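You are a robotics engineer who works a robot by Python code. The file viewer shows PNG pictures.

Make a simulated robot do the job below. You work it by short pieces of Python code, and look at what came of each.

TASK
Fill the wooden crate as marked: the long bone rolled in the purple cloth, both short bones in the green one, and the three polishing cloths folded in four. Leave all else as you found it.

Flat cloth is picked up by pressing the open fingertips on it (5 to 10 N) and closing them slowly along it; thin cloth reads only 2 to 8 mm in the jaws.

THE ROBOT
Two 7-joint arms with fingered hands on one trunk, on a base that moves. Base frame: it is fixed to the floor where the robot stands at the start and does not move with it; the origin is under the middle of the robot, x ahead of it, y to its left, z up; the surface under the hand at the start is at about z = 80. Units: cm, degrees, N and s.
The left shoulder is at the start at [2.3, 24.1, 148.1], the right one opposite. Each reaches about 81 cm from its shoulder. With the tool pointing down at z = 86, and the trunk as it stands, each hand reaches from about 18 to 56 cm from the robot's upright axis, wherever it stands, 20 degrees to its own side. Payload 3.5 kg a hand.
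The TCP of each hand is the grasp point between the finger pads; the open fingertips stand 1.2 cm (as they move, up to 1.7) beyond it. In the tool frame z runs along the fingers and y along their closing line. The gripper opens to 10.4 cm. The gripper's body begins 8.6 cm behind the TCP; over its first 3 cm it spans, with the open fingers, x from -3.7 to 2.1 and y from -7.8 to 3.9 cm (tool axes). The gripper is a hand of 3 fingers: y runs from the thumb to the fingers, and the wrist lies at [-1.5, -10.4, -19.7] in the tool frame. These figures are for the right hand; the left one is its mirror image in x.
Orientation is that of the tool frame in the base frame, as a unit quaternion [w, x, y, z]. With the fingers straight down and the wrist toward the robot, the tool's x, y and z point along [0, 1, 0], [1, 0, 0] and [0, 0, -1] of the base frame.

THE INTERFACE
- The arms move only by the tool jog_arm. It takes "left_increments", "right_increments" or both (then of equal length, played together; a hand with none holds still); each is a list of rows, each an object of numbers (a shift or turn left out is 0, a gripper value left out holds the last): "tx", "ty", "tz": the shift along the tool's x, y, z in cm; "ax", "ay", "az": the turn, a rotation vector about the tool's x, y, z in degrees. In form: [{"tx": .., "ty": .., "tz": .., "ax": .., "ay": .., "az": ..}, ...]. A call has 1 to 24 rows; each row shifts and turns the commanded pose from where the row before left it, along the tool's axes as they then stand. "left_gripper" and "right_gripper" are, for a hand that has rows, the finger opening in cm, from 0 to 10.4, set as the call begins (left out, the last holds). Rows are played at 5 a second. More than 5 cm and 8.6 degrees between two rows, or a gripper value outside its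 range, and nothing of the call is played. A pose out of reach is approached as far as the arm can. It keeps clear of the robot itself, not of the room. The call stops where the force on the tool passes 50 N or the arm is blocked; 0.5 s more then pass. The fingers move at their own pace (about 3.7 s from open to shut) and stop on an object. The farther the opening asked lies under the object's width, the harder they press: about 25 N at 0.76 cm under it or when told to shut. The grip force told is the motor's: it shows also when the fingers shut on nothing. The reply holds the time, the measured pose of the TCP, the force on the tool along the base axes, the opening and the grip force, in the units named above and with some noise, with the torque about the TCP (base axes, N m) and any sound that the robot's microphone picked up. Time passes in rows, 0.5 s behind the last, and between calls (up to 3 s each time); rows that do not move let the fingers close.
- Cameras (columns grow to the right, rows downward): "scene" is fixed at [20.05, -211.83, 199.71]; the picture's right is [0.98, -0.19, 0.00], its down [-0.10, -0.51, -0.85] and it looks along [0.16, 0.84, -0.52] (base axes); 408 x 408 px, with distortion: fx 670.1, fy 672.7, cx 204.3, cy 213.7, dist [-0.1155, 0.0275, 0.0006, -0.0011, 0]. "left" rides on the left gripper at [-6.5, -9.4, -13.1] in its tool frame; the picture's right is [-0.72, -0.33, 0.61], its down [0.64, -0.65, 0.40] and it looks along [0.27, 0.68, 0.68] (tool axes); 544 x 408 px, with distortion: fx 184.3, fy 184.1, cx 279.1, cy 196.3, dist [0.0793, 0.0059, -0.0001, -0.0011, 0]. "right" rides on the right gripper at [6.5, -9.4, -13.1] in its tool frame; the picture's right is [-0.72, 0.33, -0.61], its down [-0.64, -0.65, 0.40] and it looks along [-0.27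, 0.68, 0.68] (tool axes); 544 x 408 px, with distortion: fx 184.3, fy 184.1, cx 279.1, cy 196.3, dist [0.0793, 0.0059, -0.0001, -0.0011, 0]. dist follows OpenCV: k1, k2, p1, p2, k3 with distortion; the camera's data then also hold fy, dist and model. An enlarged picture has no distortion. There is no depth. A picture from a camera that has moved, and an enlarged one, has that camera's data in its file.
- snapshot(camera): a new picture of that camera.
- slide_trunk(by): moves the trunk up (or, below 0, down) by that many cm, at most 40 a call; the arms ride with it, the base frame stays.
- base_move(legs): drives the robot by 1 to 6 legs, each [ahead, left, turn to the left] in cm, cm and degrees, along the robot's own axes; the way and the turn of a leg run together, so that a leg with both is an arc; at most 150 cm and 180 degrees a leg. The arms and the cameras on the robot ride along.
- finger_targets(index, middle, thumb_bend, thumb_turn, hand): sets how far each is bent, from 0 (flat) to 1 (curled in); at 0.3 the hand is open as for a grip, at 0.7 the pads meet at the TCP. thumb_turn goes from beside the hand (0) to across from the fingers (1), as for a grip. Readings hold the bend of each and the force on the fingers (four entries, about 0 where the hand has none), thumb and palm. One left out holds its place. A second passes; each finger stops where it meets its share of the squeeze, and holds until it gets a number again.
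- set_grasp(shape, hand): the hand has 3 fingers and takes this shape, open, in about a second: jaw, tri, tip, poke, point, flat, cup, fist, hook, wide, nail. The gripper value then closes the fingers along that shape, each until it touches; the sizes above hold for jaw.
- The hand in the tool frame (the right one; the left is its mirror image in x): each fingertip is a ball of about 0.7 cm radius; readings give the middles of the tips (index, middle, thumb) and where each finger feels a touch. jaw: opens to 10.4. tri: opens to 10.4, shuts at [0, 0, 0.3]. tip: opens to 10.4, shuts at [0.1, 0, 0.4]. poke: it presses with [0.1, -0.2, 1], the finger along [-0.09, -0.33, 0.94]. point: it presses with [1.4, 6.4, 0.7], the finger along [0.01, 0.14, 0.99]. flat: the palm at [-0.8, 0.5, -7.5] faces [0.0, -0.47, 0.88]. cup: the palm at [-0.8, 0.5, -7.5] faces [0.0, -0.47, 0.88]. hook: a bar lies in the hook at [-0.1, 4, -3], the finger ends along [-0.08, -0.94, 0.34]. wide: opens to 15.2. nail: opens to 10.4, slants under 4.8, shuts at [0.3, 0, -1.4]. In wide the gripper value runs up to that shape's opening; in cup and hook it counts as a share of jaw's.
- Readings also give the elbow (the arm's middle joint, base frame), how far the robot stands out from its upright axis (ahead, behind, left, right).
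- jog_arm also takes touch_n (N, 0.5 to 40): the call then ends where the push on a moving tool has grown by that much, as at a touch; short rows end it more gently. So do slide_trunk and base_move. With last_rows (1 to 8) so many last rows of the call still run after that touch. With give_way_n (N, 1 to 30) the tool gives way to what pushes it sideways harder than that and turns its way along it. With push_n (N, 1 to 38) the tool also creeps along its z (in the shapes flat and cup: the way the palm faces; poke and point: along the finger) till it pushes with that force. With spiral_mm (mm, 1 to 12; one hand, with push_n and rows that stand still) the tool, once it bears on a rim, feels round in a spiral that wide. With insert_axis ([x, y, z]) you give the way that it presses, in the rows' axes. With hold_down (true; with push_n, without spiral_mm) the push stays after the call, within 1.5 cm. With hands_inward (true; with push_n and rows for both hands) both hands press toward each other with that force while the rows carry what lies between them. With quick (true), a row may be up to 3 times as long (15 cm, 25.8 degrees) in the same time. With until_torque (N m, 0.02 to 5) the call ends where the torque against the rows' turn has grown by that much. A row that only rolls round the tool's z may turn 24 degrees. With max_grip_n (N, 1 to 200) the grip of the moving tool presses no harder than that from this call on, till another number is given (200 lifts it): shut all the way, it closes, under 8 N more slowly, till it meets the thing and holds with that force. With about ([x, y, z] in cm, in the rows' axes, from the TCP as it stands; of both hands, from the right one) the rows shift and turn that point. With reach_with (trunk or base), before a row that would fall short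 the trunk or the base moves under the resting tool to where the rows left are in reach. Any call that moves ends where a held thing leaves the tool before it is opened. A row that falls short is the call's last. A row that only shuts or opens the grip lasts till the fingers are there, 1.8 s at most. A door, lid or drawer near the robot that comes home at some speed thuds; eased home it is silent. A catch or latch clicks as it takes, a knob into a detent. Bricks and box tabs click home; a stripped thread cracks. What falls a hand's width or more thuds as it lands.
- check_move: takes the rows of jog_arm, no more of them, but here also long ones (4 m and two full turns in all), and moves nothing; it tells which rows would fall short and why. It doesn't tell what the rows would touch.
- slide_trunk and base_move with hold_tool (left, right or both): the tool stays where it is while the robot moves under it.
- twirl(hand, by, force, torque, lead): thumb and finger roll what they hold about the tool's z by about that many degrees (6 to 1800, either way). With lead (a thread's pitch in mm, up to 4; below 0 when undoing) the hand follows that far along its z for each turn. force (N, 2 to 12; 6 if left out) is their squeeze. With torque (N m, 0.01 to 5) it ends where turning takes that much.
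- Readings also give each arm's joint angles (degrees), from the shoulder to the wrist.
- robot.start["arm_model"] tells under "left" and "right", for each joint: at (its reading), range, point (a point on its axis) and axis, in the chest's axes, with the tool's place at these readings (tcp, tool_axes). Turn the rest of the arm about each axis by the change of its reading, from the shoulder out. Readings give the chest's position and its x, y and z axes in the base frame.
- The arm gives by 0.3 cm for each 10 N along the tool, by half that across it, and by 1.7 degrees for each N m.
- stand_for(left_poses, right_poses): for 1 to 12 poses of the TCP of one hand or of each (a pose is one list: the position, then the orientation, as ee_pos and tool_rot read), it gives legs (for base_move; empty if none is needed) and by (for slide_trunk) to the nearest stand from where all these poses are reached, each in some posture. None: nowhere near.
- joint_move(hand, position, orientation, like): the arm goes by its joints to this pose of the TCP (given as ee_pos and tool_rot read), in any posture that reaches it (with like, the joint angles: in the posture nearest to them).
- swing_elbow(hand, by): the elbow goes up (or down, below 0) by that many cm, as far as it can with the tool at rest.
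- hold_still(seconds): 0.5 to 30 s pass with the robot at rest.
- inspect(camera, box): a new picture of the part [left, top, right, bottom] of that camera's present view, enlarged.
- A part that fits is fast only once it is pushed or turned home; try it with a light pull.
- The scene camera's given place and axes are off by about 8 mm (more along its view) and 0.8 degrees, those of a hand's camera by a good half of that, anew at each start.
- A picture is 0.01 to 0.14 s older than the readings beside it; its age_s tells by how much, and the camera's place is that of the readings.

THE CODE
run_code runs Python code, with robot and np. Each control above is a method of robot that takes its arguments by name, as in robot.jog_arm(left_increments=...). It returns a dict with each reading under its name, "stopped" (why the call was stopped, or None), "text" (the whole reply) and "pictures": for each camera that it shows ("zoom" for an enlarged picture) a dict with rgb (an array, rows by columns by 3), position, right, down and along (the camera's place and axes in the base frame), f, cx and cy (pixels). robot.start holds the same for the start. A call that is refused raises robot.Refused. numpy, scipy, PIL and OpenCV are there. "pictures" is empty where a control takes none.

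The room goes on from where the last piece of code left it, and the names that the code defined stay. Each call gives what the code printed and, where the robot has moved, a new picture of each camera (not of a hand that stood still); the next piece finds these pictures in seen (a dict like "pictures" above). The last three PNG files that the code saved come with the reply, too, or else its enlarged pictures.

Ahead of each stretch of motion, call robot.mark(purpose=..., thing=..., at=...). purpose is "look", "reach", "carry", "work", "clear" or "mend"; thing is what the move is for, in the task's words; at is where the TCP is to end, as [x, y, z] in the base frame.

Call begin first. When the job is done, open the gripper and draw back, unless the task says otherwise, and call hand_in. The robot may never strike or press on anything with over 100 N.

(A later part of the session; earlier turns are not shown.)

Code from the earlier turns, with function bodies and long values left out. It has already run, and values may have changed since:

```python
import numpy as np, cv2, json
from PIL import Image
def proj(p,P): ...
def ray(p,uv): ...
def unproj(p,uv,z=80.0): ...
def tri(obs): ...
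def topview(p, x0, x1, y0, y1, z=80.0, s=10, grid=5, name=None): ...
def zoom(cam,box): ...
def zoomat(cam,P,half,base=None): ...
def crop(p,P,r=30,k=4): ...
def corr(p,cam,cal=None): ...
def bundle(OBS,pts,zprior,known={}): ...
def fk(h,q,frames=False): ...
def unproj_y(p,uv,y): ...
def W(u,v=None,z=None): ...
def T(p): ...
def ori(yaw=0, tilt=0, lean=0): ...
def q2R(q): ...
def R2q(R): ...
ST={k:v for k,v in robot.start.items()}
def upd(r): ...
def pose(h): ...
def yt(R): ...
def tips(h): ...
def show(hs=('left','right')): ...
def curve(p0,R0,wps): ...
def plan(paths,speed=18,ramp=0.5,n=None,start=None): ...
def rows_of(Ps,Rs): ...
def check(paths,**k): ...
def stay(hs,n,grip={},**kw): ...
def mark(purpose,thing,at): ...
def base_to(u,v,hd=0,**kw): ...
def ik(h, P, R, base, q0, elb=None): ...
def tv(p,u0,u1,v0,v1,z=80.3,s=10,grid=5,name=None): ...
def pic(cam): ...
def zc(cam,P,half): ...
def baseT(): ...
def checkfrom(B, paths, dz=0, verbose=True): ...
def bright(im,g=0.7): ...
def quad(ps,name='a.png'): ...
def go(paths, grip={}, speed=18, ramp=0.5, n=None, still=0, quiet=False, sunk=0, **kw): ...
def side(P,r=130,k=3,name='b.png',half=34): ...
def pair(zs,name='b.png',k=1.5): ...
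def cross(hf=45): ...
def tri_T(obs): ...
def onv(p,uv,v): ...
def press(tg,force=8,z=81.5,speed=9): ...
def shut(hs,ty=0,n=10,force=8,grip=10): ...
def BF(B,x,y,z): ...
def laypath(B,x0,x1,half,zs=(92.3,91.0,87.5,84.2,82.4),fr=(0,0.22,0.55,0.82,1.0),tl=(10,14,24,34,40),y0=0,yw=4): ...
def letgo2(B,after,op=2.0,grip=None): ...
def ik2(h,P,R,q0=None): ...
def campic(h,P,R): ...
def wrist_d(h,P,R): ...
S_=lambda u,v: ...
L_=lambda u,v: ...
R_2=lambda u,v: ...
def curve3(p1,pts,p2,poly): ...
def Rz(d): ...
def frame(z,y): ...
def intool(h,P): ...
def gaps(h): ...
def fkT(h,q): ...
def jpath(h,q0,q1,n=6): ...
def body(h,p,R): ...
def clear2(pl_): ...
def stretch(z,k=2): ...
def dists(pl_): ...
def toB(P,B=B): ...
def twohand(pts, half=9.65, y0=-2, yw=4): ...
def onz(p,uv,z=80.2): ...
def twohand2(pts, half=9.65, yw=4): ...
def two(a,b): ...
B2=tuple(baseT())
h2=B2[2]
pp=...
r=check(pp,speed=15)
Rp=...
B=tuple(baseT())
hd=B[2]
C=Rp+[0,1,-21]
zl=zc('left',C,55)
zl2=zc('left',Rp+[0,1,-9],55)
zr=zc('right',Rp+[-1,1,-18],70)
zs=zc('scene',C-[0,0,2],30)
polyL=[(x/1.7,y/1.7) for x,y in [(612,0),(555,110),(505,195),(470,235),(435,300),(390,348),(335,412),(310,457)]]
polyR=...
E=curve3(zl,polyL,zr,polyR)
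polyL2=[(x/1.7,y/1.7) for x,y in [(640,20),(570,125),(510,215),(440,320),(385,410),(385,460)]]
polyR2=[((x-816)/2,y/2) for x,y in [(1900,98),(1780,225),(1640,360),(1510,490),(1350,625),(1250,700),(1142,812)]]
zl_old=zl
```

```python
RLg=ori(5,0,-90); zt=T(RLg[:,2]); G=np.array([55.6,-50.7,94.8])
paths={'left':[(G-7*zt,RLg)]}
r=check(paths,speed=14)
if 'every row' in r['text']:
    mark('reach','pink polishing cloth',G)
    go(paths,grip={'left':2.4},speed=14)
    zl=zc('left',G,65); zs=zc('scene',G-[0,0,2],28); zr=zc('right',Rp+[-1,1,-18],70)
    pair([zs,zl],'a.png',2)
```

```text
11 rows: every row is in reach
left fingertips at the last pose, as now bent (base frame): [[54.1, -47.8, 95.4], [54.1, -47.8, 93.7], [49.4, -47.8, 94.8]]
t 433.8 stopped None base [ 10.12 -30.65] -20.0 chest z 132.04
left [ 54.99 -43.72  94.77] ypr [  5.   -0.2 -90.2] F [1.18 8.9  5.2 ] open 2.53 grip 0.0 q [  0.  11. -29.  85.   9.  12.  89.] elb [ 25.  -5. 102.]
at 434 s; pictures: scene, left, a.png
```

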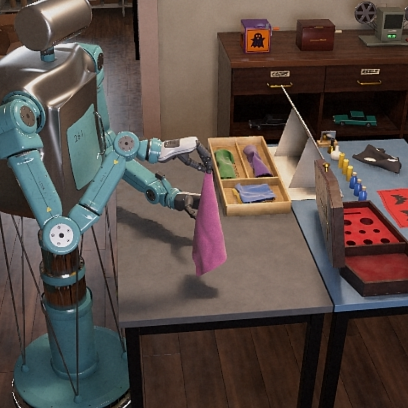

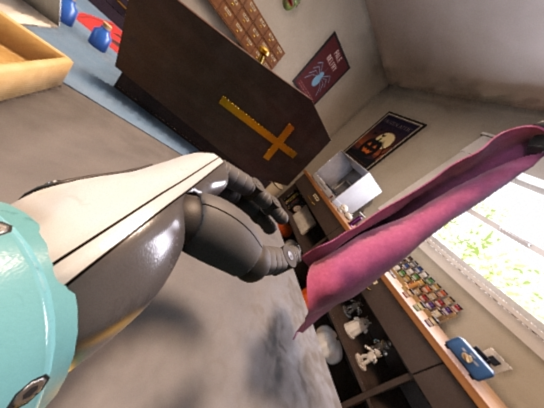

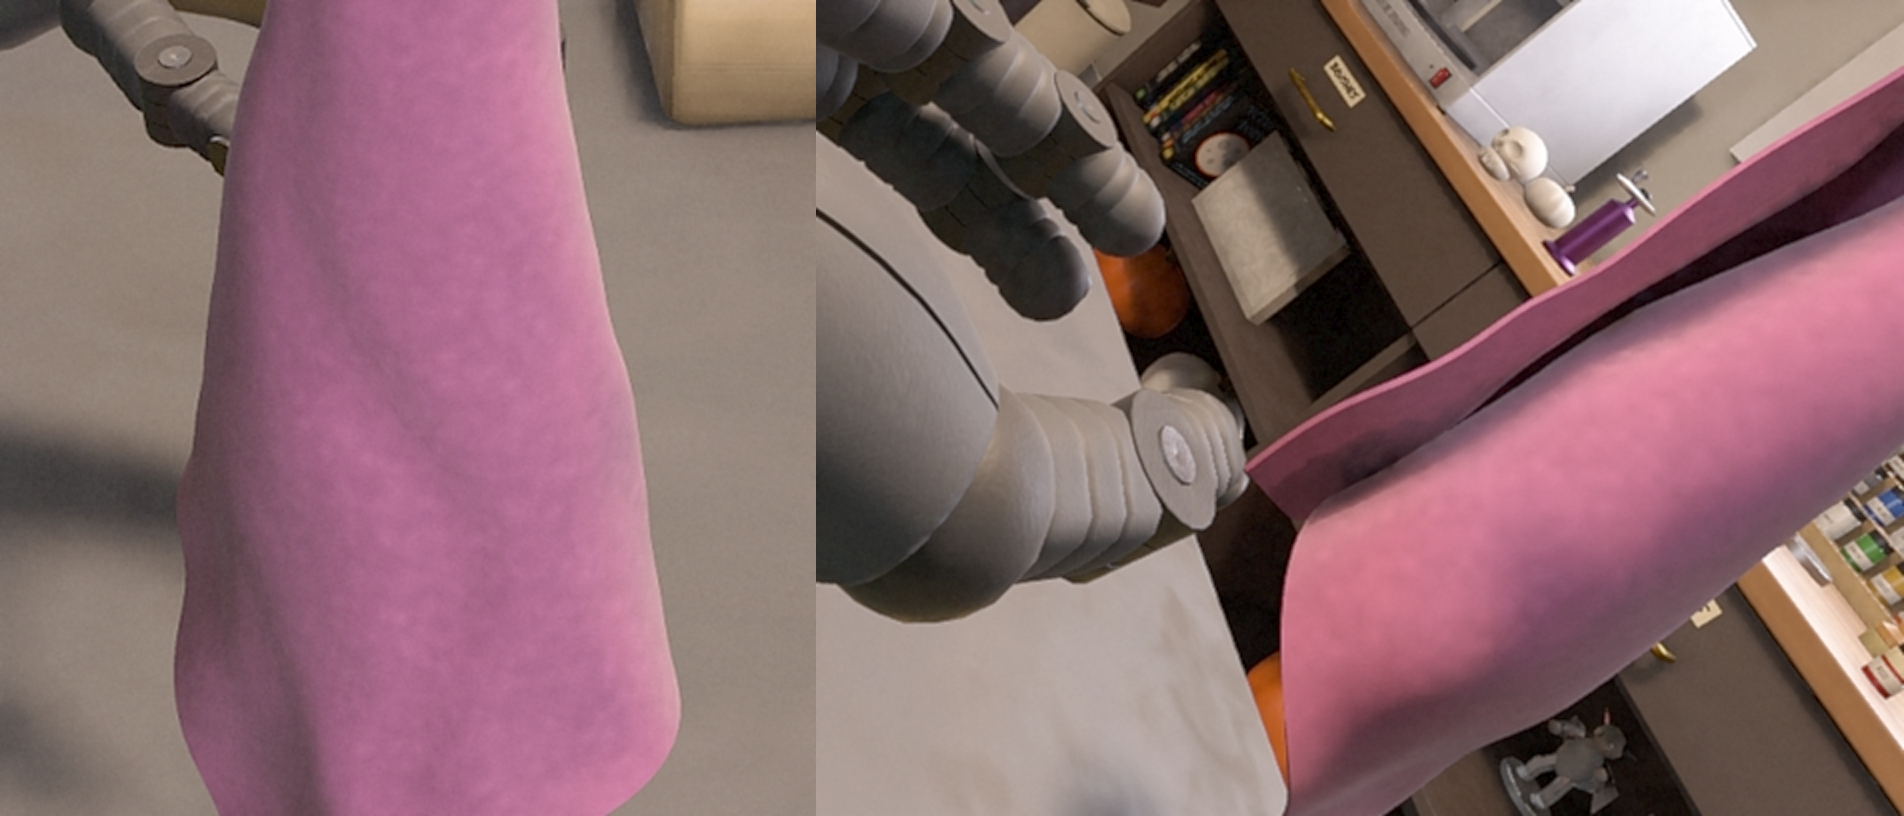

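```python
X,e=tri_T([(zl,((1246-816)/2,467/2)),(zl_old,polyL[-1])]); print('corner',X.round(2),np.round(e,1).tolist(),intool('left',X))
pn=[((x-816)/2,y/2) for x,y in [(1310,420),(1400,378),(1480,335),(1580,275),(1700,195)]]
E=curve3(zl,pn,zl_old,polyL); print([intool('left',p).tolist() for p in E])
print('lobe bottom edge')
lb=[(x/1.7,y/1.7) for x,y in [(392,400),(380,425),(385,465),(410,510),(470,580),(545,655)]]
E2=curve3(zl,[((x-816)/2,y/2) for x,y in [(1300,530),(1285,580),(1282,660),(1283,740),(1288,800)]],zl_old,lb); print([intool('left',p).tolist() for p in E2])
E3=curve3(zl,[((x-816)/2,y/2) for x,y in [(1270,492),(1295,522)]],zl_old,[(310/1.7,457/1.7),(350/1.7,457/1.7),(385/1.7,430/1.7)])
```

```text
corner [ 55.62 -49.6   92.6 ] [[-0.2, 0.1], [0.1, -0.3]] [2.19 0.13 5.9 ]
(247.0, 210.0) [ 55.59 -49.55  94.15] 0.8
(292.0, 189.0) [ 55.41 -49.89  95.9 ] 0.3
(332.0, 167.5) [ 55.17 -49.86  97.51] 0.2
(382.0, 137.5) [ 55.22 -50.27  99.4 ] 0.2
(442.0, 97.5) [ 55.18 -50.38 101.71] 0.2
[[0.64, 0.09, 5.85], [-1.11, -0.12, 6.18], [-2.72, -0.37, 6.14], [-4.61, -0.36, 6.56], [-6.92, -0.41, 6.67]]
lobe bottom edge
(242.0, 265.0) [ 54.   -49.51  93.13] 0.2
(234.5, 290.0) [ 52.81 -48.23  93.13] 0.4
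(233.0, 330.0) [ 51.52 -47.53  92.92] 0.4
(233.5, 370.0) [ 50.23 -46.55  93.  ] 0.3
(236.0, 400.0) [ 50.36 -48.87  91.63] 11.3
[[1.66, -1.49, 5.68], [1.66, -2.56, 4.3], [1.87, -3.79, 3.49], [1.79, -4.98, 2.4], [3.17, -5.05, 4.72]]
(227.0, 246.0) [ 55.61 -50.76  92.32] 0.2
(239.5, 261.0) [ 55.77 -52.54  91.76] 0.1
at 434 s; pictures: none, as the robot has not moved
```

```python
G=np.array([55.9,-50.8,94.6]); RLg=ori(0,0,-90)
paths={'left':[([55.75,-47.5,94.7],ori(2,0,-90)),(G,RLg)]}
r=check(paths,speed=6)
if 'every row' in r['text']:
    mark('reach','pink polishing cloth',G)
    go(paths,grip={'left':1.9},speed=6)
    zl=zc('left',G,50); zr=zc('right',Rp+[-1,1,-18],70); print(tips('left').round(2))
    pair([zr,zl],'a.png',1.7)
```

```text
9 rows: every row is in reach
left fingertips at the last pose, as now bent (base frame): [[54.0, -55.1, 95.2], [54.0, -55.1, 93.5], [50.2, -54.8, 94.6]]
t 435.9 stopped None base [ 10.12 -30.65] -20.0 chest z 132.04
left [ 55.91 -50.82  94.62] ypr [ -0.    0.1 -89.7] F [1.49 8.73 5.3 ] open 1.82 grip 0.1 q [ 12.   5. -36.  73.   9.  13.  90.] elb [ 29. -10. 102.]
[[ 57.61 -51.25  95.31]
 [ 57.59 -51.32  93.52]
 [ 54.21 -51.12  94.69]]
at 436 s; pictures: scene, left, a.png
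```

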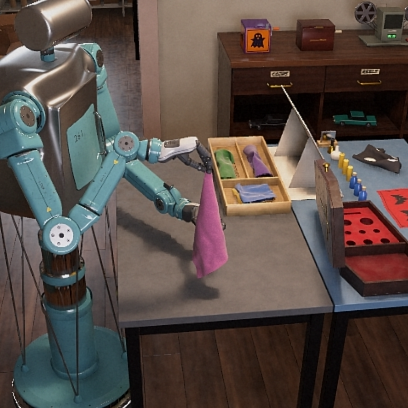

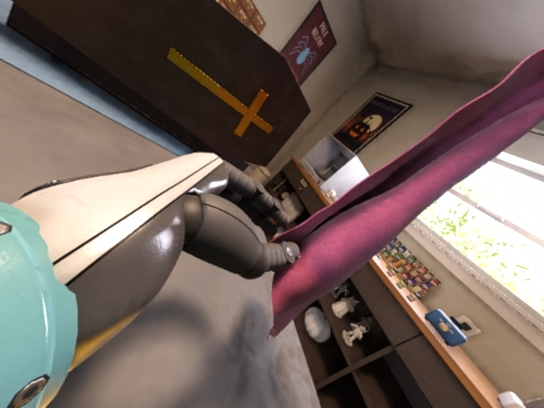

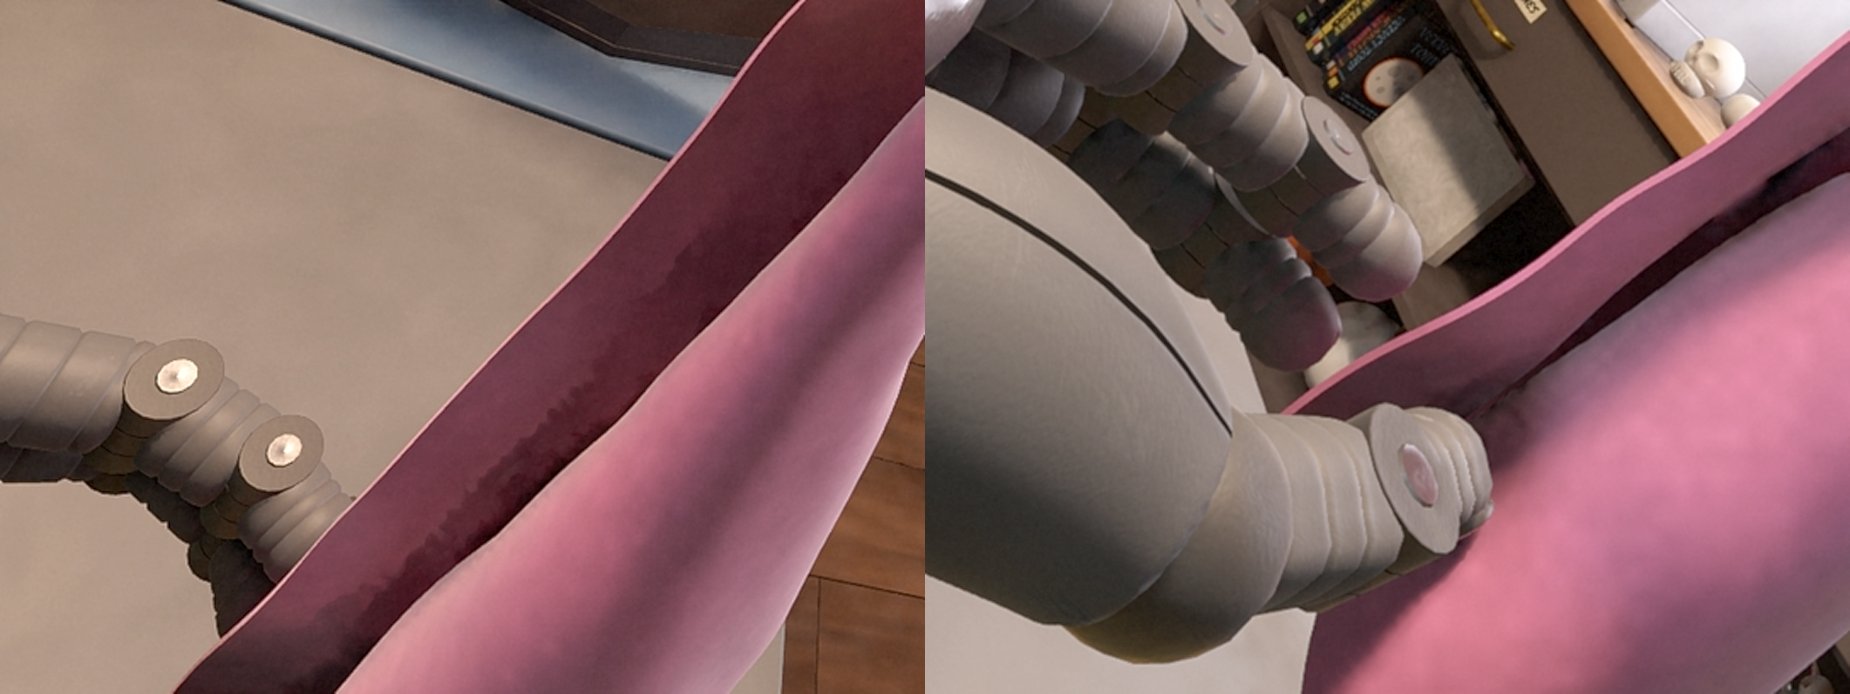

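```python
pn=[((x-925)/1.7,y/1.7) for x,y in [(1290,407),(1365,358),(1470,308),(1590,218),(1700,145)]]
pR=[(x/1.7,y/1.7) for x,y in [(560,292),(440,410),(350,503),(275,588),(220,640),(175,690),(110,760)]]
E=curve3(zl,pn,zr,pR); print([intool('left',p).tolist() for p in E])
```

```text
(214.7058823529412, 239.41176470588235) [ 55.52 -49.86  93.47] 0.5
(258.8235294117647, 210.58823529411765) [ 55.44 -49.97  94.67] 0.2
(320.5882352941177, 181.1764705882353) [ 55.05 -50.    96.22] 0.0
(391.1764705882353, 128.23529411764707) [ 55.21 -50.37  97.97] 0.3
(455.88235294117646, 85.29411764705883) [ 55.11 -50.48  99.51] 0.1
[[1.16, -0.39, -0.96], [-0.05, -0.47, -0.85], [-1.6, -0.86, -0.83], [-3.35, -0.69, -0.48], [-4.89, -0.79, -0.37]]
at 436 s; pictures: none, as the robot has not moved
```

```python
upd(robot.jog_arm(left_increments=[{'ty':k} for k in (-0.1,-0.25,-0.25,-0.15,0,0,0)],left_gripper=0,max_grip_n=10)); show(['left']); gaps('left')
G=T(pose('left')[0]); zl=zc('left',G,50); zr=zc('right',Rp+[-1,1,-18],70)
pair([zr,zl],'a.png',1.7)
```

```text
t 439.6 stopped None base [ 10.12 -30.65] -20.0 chest z 132.04
left [ 55.14 -50.79  94.56] ypr [  0.    0.  -89.6] F [1.32 8.41 6.  ] open 0.0 grip 10.2 q [ 10.   5. -36.  74.   9.  13.  89.] elb [ 28. -10. 102.]
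left gaps [0.97 0.93] grip 10.2
at 440 s; pictures: scene, left, a.png
```

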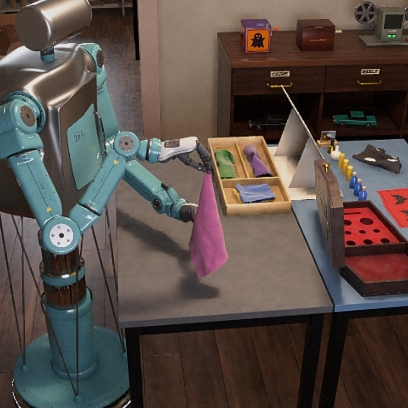

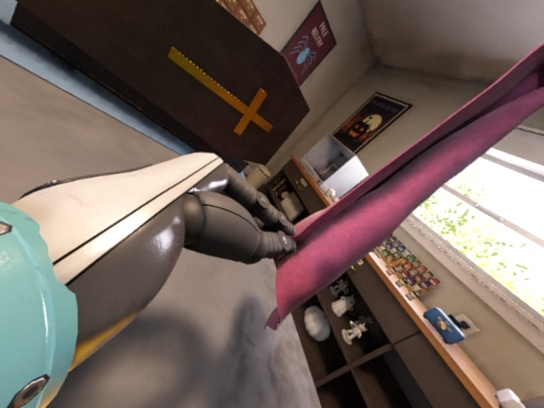

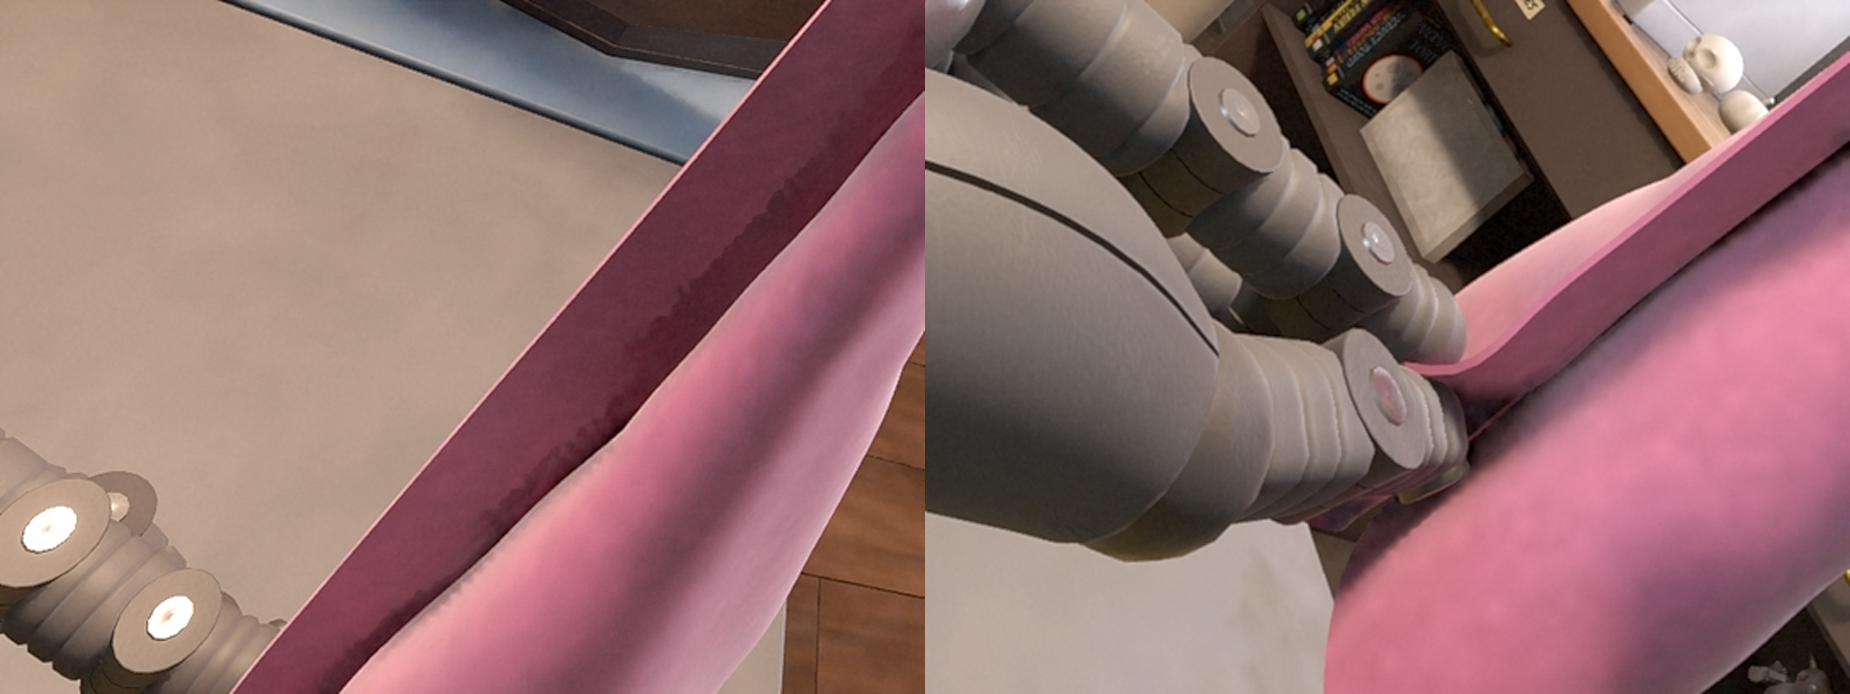

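```python
R0p=T(pose('right')[0]); L0p=T(pose('left')[0]); print(toB(R0p),toB(L0p))
PLs,RLs=BF(B,44,9.8,108.5),ori(hd-4,22,0); PRs,RRs=BF(B,44,-11.6,107.6),ori(hd+2,18,52)
wl=[(BF(B,47,1,97.5),ori(-16,12,-70)),(BF(B,45,7,102.5),ori(-30,22,-36)),(PLs,RLs)]
wr=[(BF(B,48.5,-9,115.5),ori(hd+7,36,22)),(BF(B,46,-10.5,112.5),ori(hd+4,27,38)),(PRs,RRs)]
pp={'left':wl,'right':wr}; pl_=plan(pp,speed=16); print(dists(pl_),min(clear2(pl_))); r=check(pp,speed=16)
```

```text
[ 50.34  -7.62 116.64] [49.33 -3.86 94.56]
[22.4, 22.3, 22.1, 21.7, 21.3, 21.0, 20.7, 20.4, 20.3, 20.2, 20.1, 20.2, 20.2, 20.2, 20.2, 20.3, 20.5, 20.7, 20.9, 21.2, 21.4, 21.4] 16.9
21 rows: every row is in reach
left fingertips at the last pose, as now bent (base frame): [[52.1, -40.9, 108.1], [52.8, -39.2, 108.1], [51.6, -39.7, 107.7]]
right fingertips at the last pose, as now bent (base frame): [[43.6, -59.2, 107.8], [43.6, -60.1, 106.5], [43.0, -59.2, 107.0]]
at 440 s; pictures: scene
```

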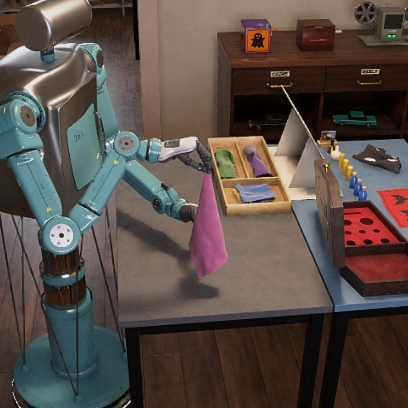

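```python
PLs=BF(B,44,10.2,108.5); pp['left'][-1]=(PLs,RLs)
mark('work','pink polishing cloth',PLs)
go(pp,speed=16); gaps('left'); gaps('right')
C=(PLs+PRs)/2-[0,0,12]
zs=zc('scene',C,50); pl=pic('left'); pr=pic('right')
quad([pl,pr,zs],'a.png')
```

```text
t 444.5 stopped None base [ 10.12 -30.65] -20.0 chest z 132.02
left [ 54.97 -36.01 108.45] ypr [-23.8  22.2  -0.1] F [0.26 0.52 0.5 ] open 0.0 grip 10.2 q [ 51.  35. -70. 136.   2. -96.  72.] elb [ 47.  -2. 115.]
right [ 47.57 -56.57 107.59] ypr [-18.1  18.1  51.9] F [-1.01 -1.37  2.  ] open 0.0 grip 9.9 q [ 10.  48. -26. 124.  49. -27.  49.] elb [  3. -76. 111.]
left gaps [1.03 0.93] grip 10.2
right gaps [0.71 0.58] grip 9.9
at 445 s; pictures: scene, right, left, a.png
```

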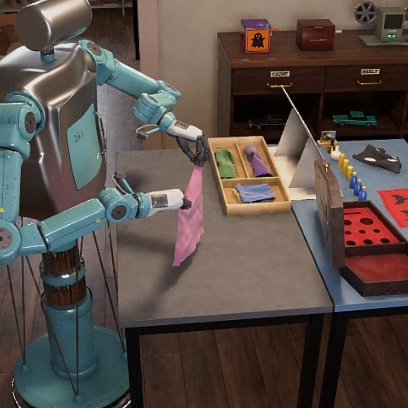

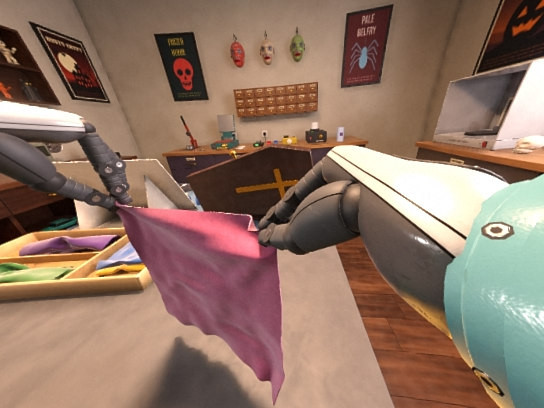

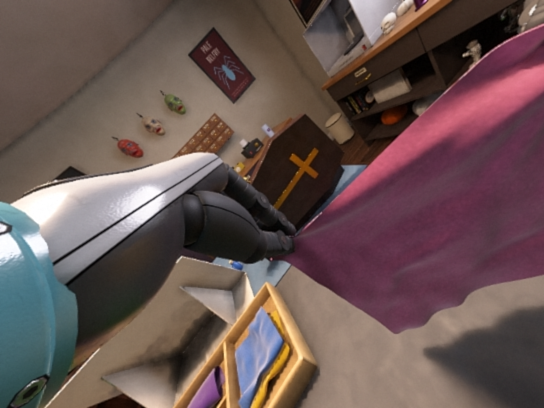

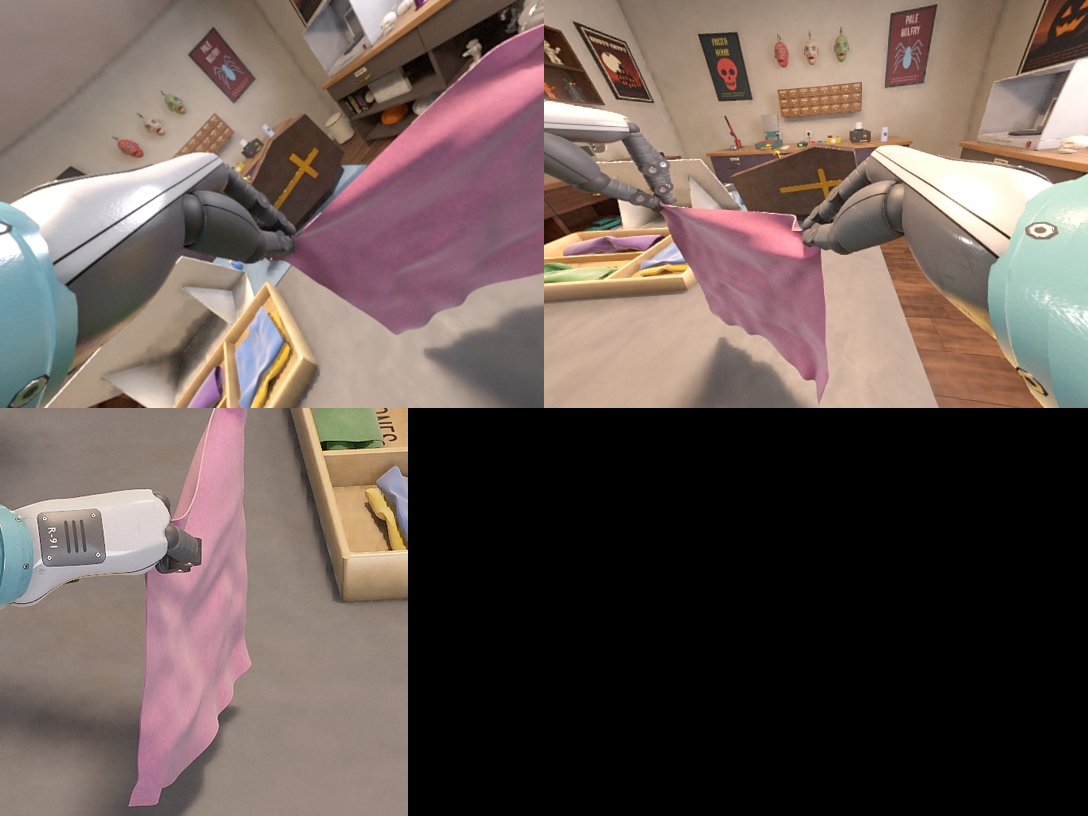

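```python
zs=zc('scene',C-[0,0,5],40); zr=zc('right',BF(B,44,-2,90),110); zl=zc('left',BF(B,45,6,86),80)
pair([zs,zr],'a.png',2); Image.fromarray(bright(zl['rgb'])).save('b.png')
```

```text
at 448 s; pictures: a.png, b.png
```

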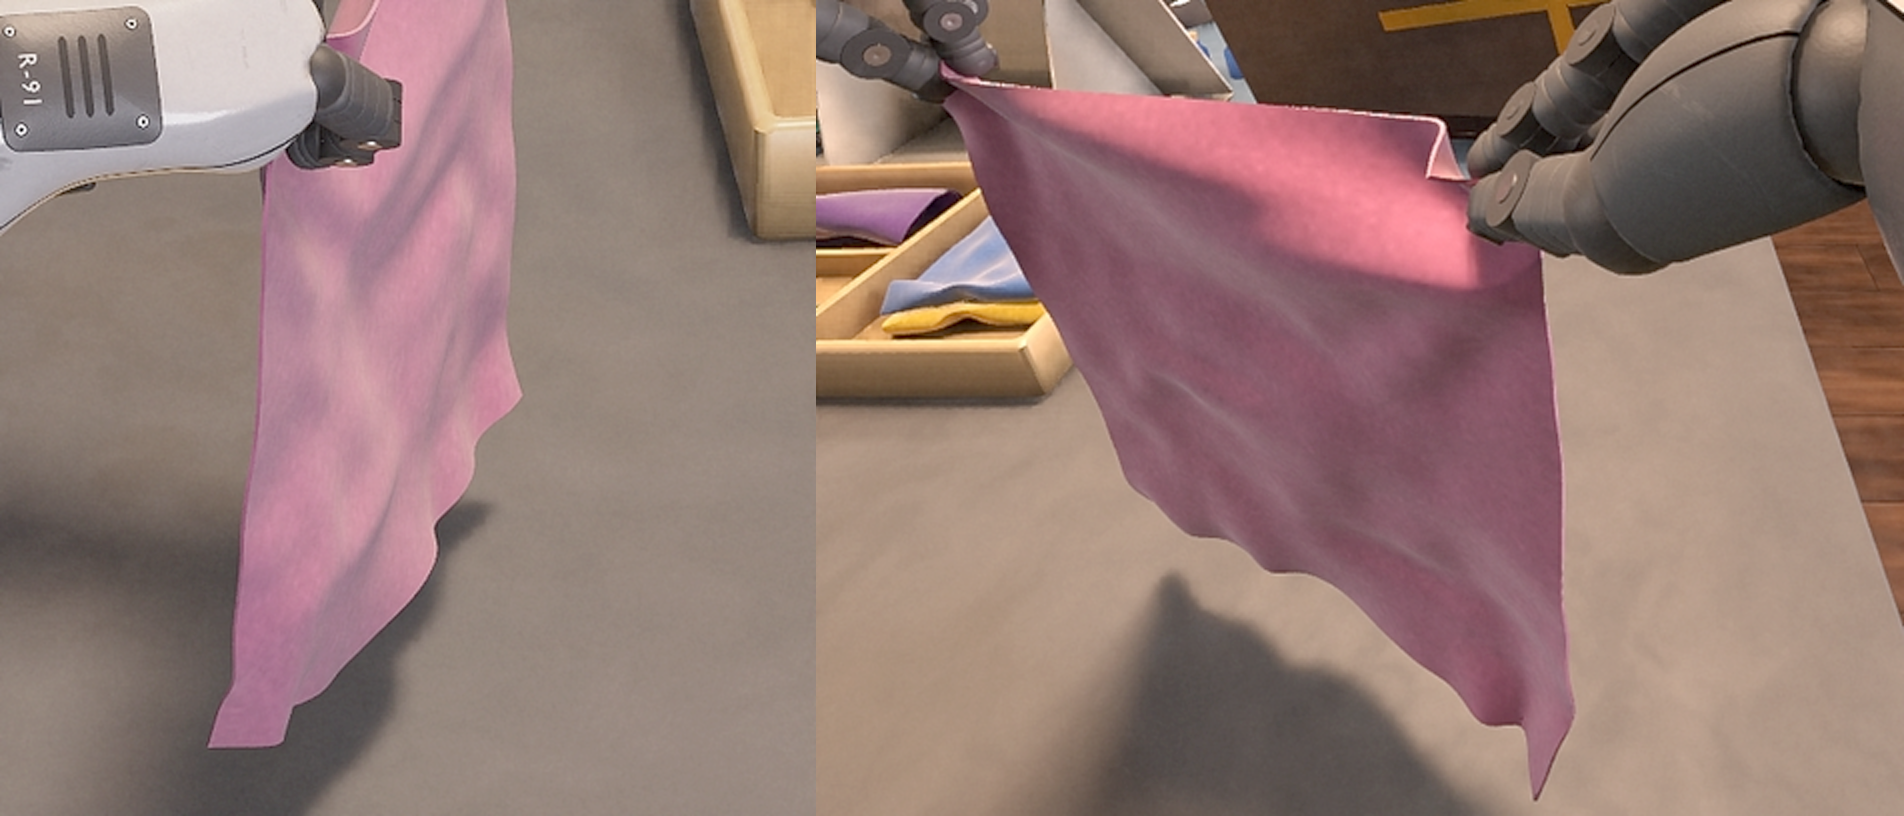

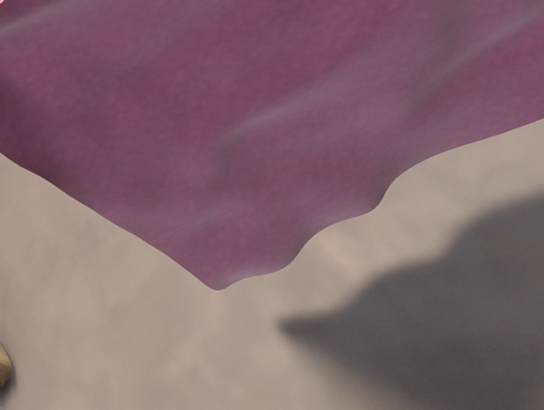

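```python
def two(a,b): return tri_T([(zs,(a[0]/2,a[1]/2)),(zr,((b[0]-816)/2,b[1]/2))])
for nm,a,b in (('BR',(207,747),(1536,800)),('BR2',(232,690),(1574,715)),('BL',(521,395),(1128,482)),('BL2',(506,335),(1122,465)),('m',(436,545),(1280,572)),('TR',(330,38),(1428,177))):
    X,e=two(a,b); print(nm,toB(X),np.round(e,1).tolist())
X,e=tri_T([(zs,(521/2,395/2)),(zl,(215,290))]); print(toB(X),np.round(e,1).tolist())
print(toB(T(pose('left')[0])),toB(T(pose('right')[0])))
```

```text
BR [ 41.22 -11.55  86.15] [[1.7, -1.0], [0.3, 2.2]]
BR2 [ 42.4  -12.62  89.15] [[3.6, -2.3], [0.8, 4.8]]
BL [44.78 12.77 83.68] [[6.6, -11.1], [2.2, 8.0]]
BL2 [44.41 11.67 86.27] [[4.3, -7.7], [1.7, 5.6]]
m [44.36  2.49 84.22] [[2.4, -2.6], [0.4, 2.6]]
TR [ 44.13  -9.02 107.69] [[-1.9, 5.4], [-2.9, -5.4]]
[44.79 11.49 83.78] [[2.0, -1.3], [2.8, 1.7]]
[ 44.09   9.95 108.45] [ 44.21 -11.89 107.59]
at 448 s; pictures: none, as the robot has not moved
```

```python
L=T(pose('left')[0]);Rr=T(pose('right')[0])
quad([zc('left',L,35),zc('right',Rr,40),zc('right',L,22),zc('scene',L,12)],'a.png')
```

```text
at 448 s; pictures: a.png
```

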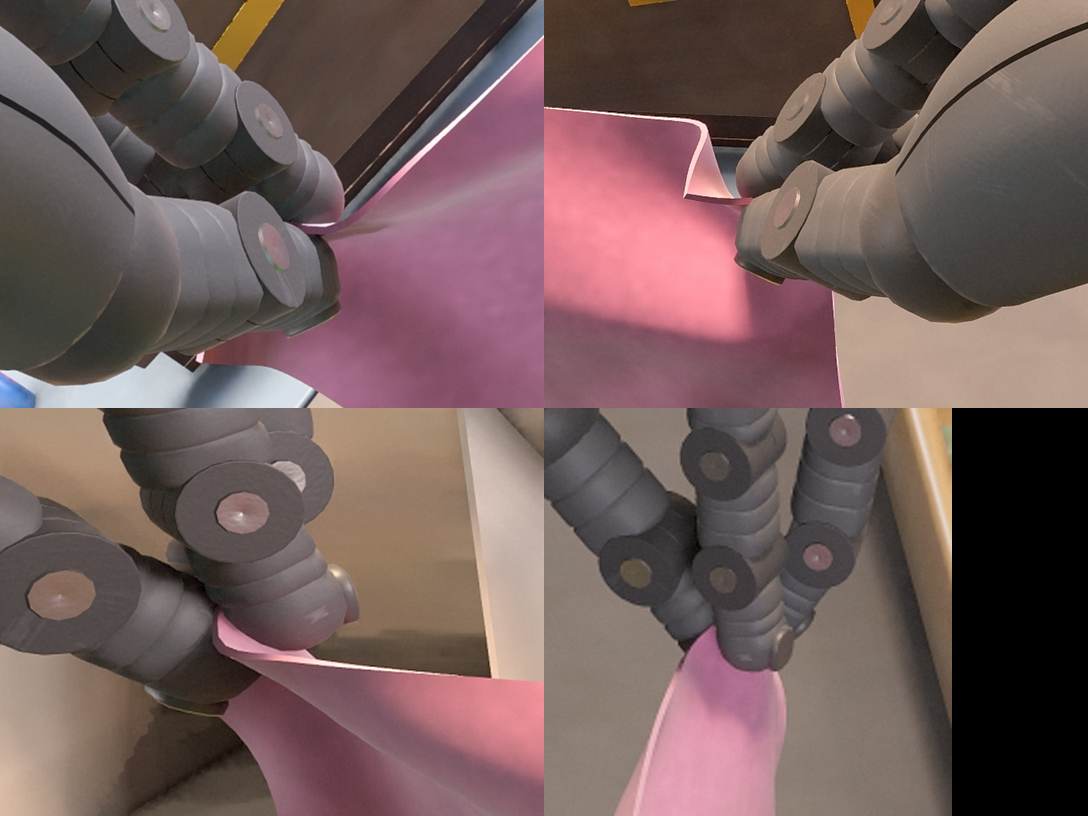

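```python
def th3(pts,D=21.2):
    # (x_left, x_right, y_mid, z_left, z_right, left ori, right ori)
    out={'left':[],'right':[]}
    for xl,xr,y,zl_,zr_,ol,or_ in pts:
        hh=np.sqrt(D**2-(zl_-zr_)**2-(xl-xr)**2)/2
        out['left'].append((BF(B,xl,y+hh,zl_),ori(hd+ol[0],*ol[1:]))); out['right'].append((BF(B,xr,y-hh,zr_),ori(hd+or_[0],*or_[1:])))
    return out
pp=th3([(39.5,40,-1.2,108.2,104.2,(-4,20,4),(2,16,55)),
        (38,39,-1.5,105.6,101.2,(-4,16,6),(2,13,56)),
        (41,42,-1.5,103.3,99.0,(-4,12,6),(2,10,56)),
        (45.5,46,-1.2,100.2,96.4,(-4,8,4),(2,8,55)),
        (50.5,50.5,-1,96.6,93.4,(-4,6,2),(2,6,53)),
        (55.3,55.3,-0.8,92.6,90.0,(-4,6,0),(2,6,52))])
r=check(pp,speed=9); pl_=plan(pp,speed=9); print(dists(pl_),min(clear2(pl_)))
pq=th3([(53,53.2,-0.8,91.2,88.8,(-2,14,0),(14,15,42)),(49,50,-0.8,88.5,86.8,(0,25,0),(30,26,26)),(45.5,47,-0.8,85.4,84.6,(0,35,0),(44,34,9)),(42.6,44.8,-0.8,82.8,82.8,(0,40,0),(50,38,0))])
t=checkfrom(B,{h:pp[h][-1:]+pq[h] for h in pp})
```

```text
20 rows: every row is in reach
left fingertips at the last pose, as now bent (base frame): [[62.2, -45.5, 92.3], [63.0, -43.9, 92.2], [61.7, -44.4, 92.1]]
right fingertips at the last pose, as now bent (base frame): [[54.1, -63.4, 90.2], [53.8, -64.3, 88.9], [53.3, -63.4, 89.6]]
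[21.9, 21.8, 21.5, 21.2, 21.2, 21.2, 21.2, 21.2, 21.2, 21.2, 21.2, 21.2, 21.2, 21.2, 21.2, 21.2, 21.2, 21.2, 21.2, 21.2, 21.2] 16.8
(np.float64(10.122592338784441), np.float64(-30.648541961124067), np.float64(-19.9)) every row is in reach
at 448 s; pictures: scene
```

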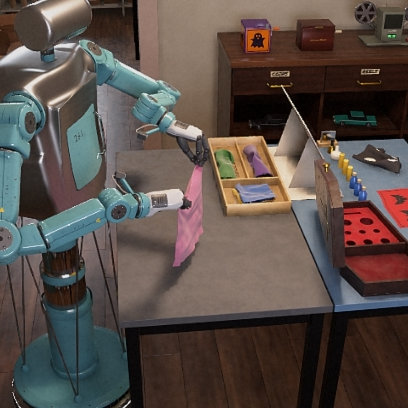

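```python
mark('work','pink polishing cloth',pp['left'][-1][0])
go(pp,speed=9); gaps('left'); gaps('right')
zs=zc('scene',BF(B,48,-1,85),42); pl=pic('left'); pr=pic('right')
quad([pl,pr,zs],'a.png')
```

```text
t 452.0 stopped None base [ 10.12 -30.65] -20.0 chest z 132.0
left [ 65.41 -40.39  92.57] ypr [-24.3   6.1   0.1] F [ 0.26  0.52 -0.1 ] open 0.0 grip 10.2 q [ 50.  24. -68.  88.  15. -65.  61.] elb [ 46.  -7. 113.]
right [ 58.23 -59.97  90.04] ypr [-17.6   6.   52.2] F [-2.25 -2.26  1.7 ] open 0.0 grip 9.9 q [ 33.  30. -47.  67. 106. -24. -11.] elb [ 16. -72. 109.]
left gaps [0.96 0.93] grip 10.2
right gaps [0.71 0.58] grip 9.9
at 452 s; pictures: scene, right, left, a.png
```

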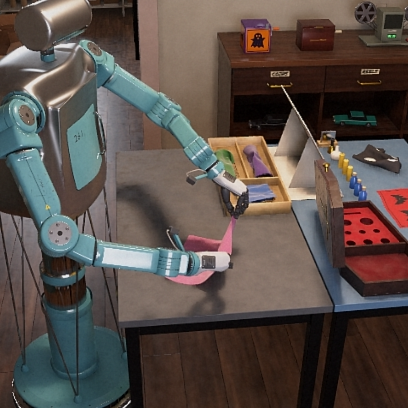

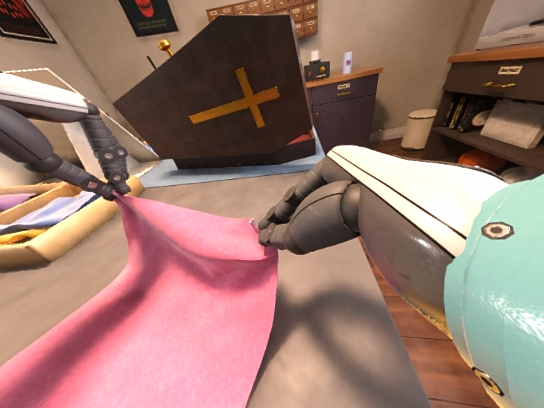

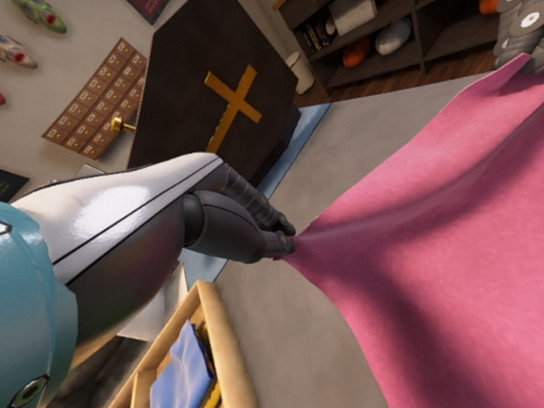

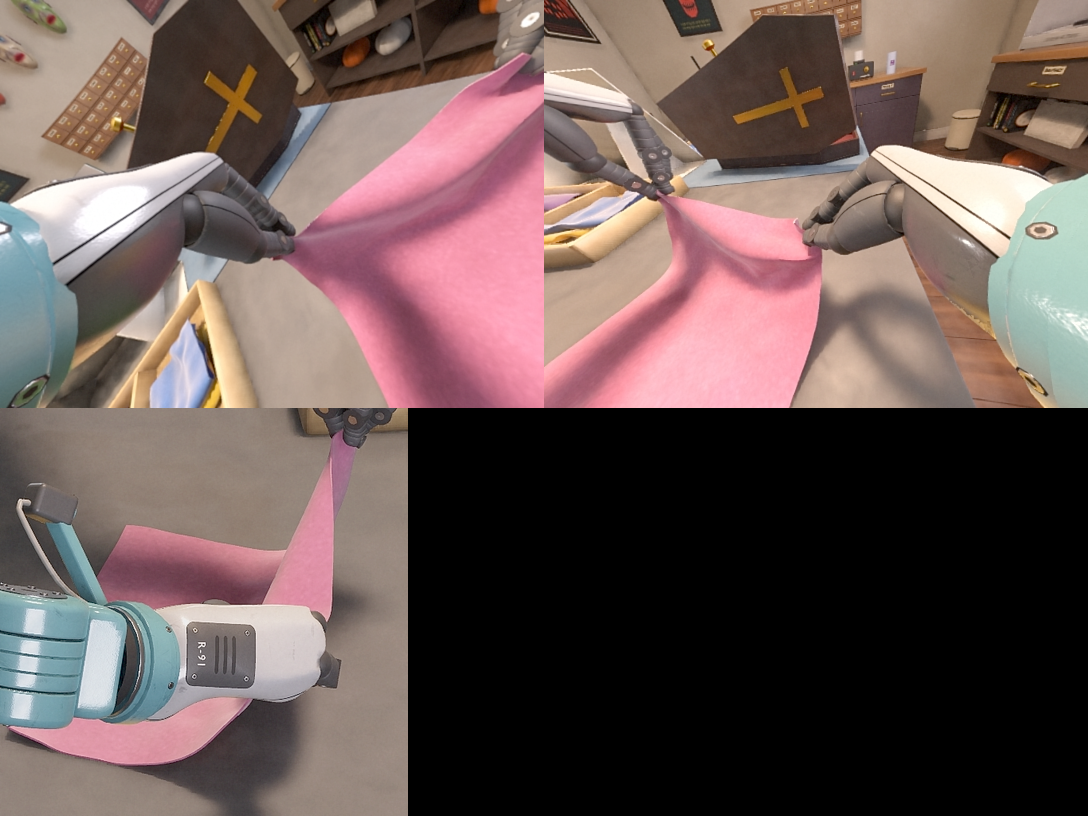

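```python
zs=zc('scene',BF(B,44,-1,82),45)
Image.fromarray(bright(cv2.resize(zs['rgb'],None,fx=2.5,fy=2.5,interpolation=cv2.INTER_CUBIC))).save('a.png')
t1=tv(pr,40,72,-66,-26,z=80.2,s=18); t2=tv(pl,40,72,-66,-26,z=80.2,s=18)
Image.fromarray(np.hstack([np.array(t1),np.array(t2)])).save('b.png')
```

```text
at 452 s; pictures: a.png, b.png
```

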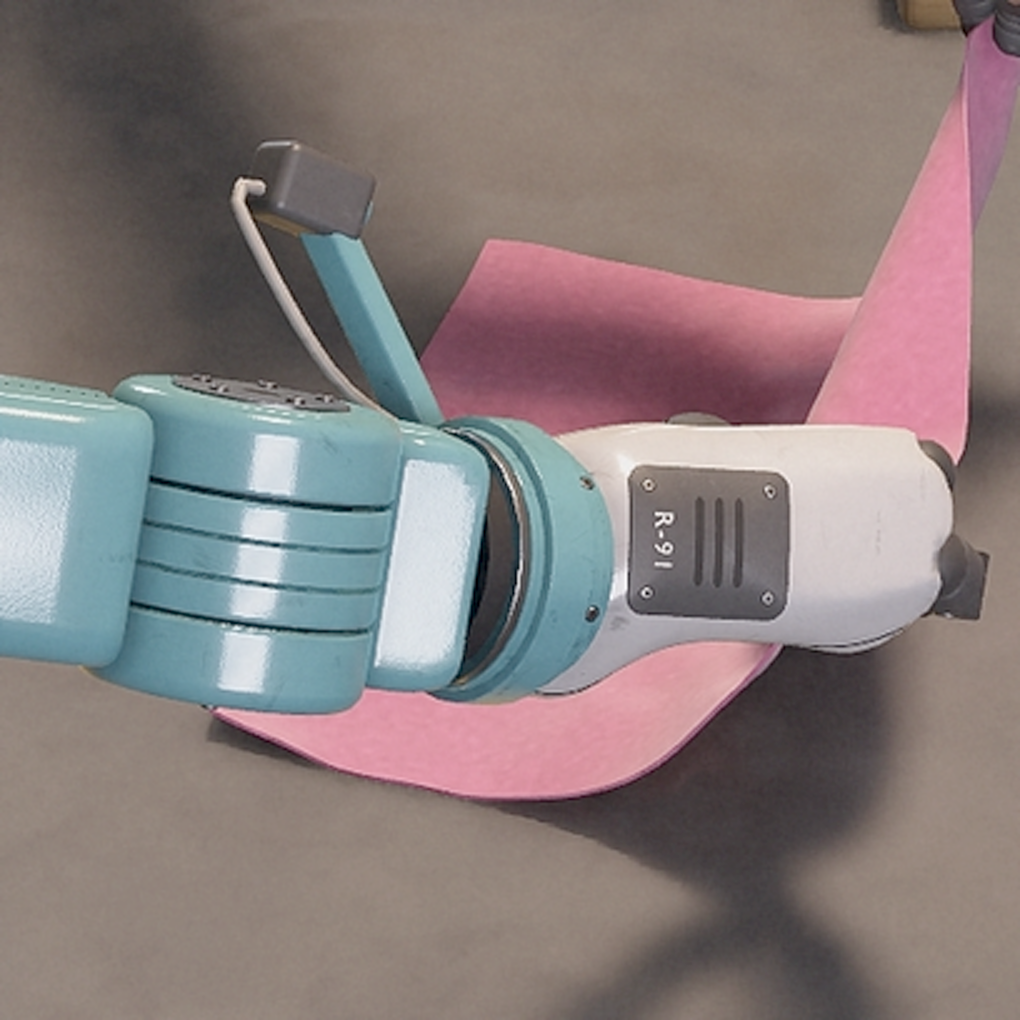

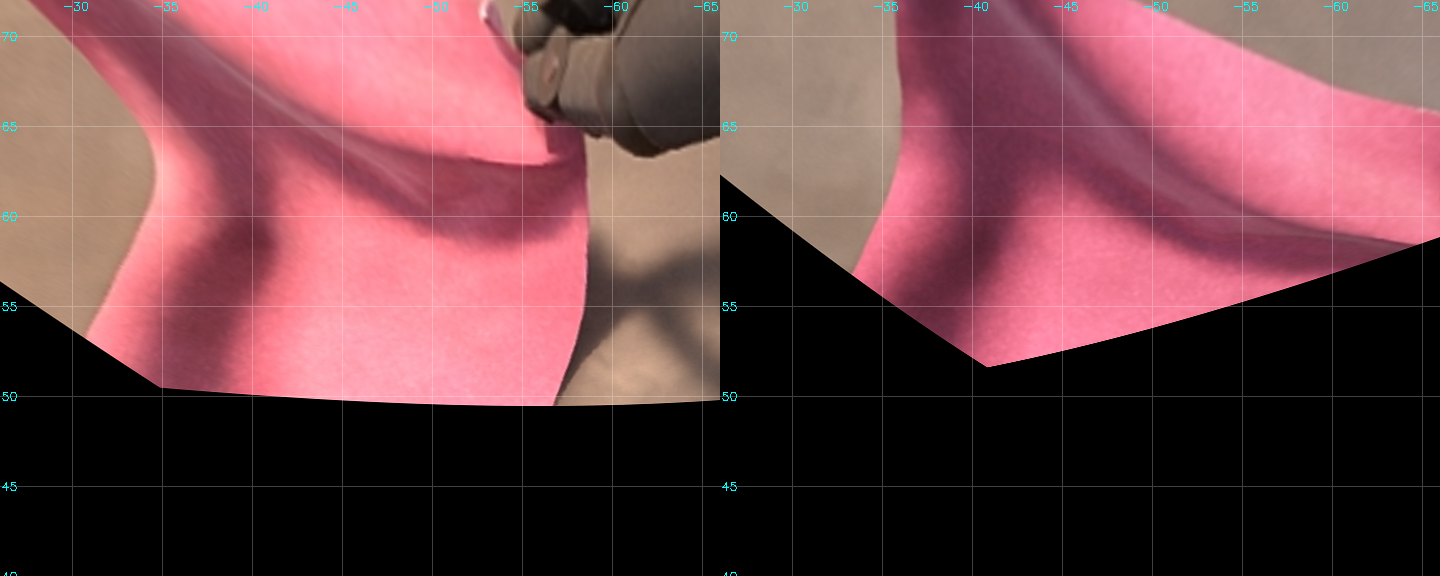

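```python
for nm,uv,z_ in (('BL',(488,239),80.3),('BL',(488,239),81),('BR',(208,708),80.8),('Rs',(400,785),80.2),('Rs2',(520,798),80.2),('Ls',(700,275),80.3),('Ls2',(820,297),80.3),('E',(420,358),80.3)):
    print(nm,toB(onz(zs,(uv[0]/2.5,uv[1]/2.5),z_)))
pL=[(x/2.5,y/2.5) for x,y in [(488,239),(600,255),(700,275),(820,297),(860,297)]]
E=curve3(pr,[(3,369),(50,333),(100,293),(120,272)],zs,pL); print([toB(p).tolist() for p in E])
```

```text
BL [39.56 13.54 80.3 ]
BL [39.83 12.53 81.  ]
BR [ 38.17 -10.04  80.8 ]
Rs [ 43.61 -11.24  80.2 ]
Rs2 [ 46.72 -11.03  80.2 ]
Ls [45.82 13.19 80.3 ]
Ls2 [49.34 12.91 80.3 ]
E [39.22  7.34 80.3 ]
(3, 369) [ 54.22 -25.87  76.37] 0.1
(50, 333) [ 59.34 -20.91  71.71] 0.1
(100, 293) [ 62.26 -29.02  76.14] 0.0
(120, 272) [ 50.4  -55.51  96.44] 0.2
[[39.9, 19.22, 76.37], [43.01, 25.63, 71.71], [48.54, 19.02, 76.14], [46.5, -9.93, 96.44]]
at 452 s; pictures: none, as the robot has not moved
```

```python
pq=th3([(52,51.2,0.1,91.6,89.2,(-3,14,0),(13,14,43)),(48.3,47.6,0.6,89.1,87.2,(-3,25,0),(28,25,27)),(44.8,44.7,0.8,85.7,84.8,(-3,35,0),(42,34,9)),(42.0,42.5,0.8,82.8,82.8,(-3,40,0),(48,38,0))])
r=check(pq,speed=11)
if 'every row' in r['text']:
    mark('work','pink polishing cloth',pq['left'][-1][0])
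    go(pq,speed=11); gaps('left'); gaps('right')
    zs=zc('scene',BF(B,45,1,82),38); pl=pic('left'); pr=pic('right')
    Image.fromarray(bright(cv2.resize(zs['rgb'],None,fx=2.5,fy=2.5,interpolation=cv2.INTER_CUBIC))).save('a.png')
```

```text
20 rows: every row is in reach
left fingertips at the last pose, as now bent (base frame): [[50.9, -38.6, 82.7], [51.6, -37.1, 82.6], [50.6, -37.7, 82.0]]
right fingertips at the last pose, as now bent (base frame): [[42.8, -57.0, 82.5], [43.5, -58.4, 82.4], [42.6, -57.7, 81.9]]
t 456.5 stopped None base [ 10.12 -30.65] -20.0 chest z 132.08
left [ 53.39 -34.34  82.9 ] ypr [-22.8  39.8  -0.2] F [1.06 2.08 1.5 ] open 0.0 grip 9.3 q [ 18.  28. -79.  89. -65. -64. 111.] elb [ 34.  -1. 105.]
right [ 46.76 -54.4   82.74] ypr [27.8 37.8 -0. ] F [-0.19 -0.21  2.1 ] open 0.0 grip 9.5 q [   0.   20.  -22.   82.  110.  -28. -100.] elb [  4. -64. 103.]
left gaps [0.94 0.93] grip 9.3
right gaps [0.71 0.58] grip 9.5
at 457 s; pictures: scene, right, left, a.png
```

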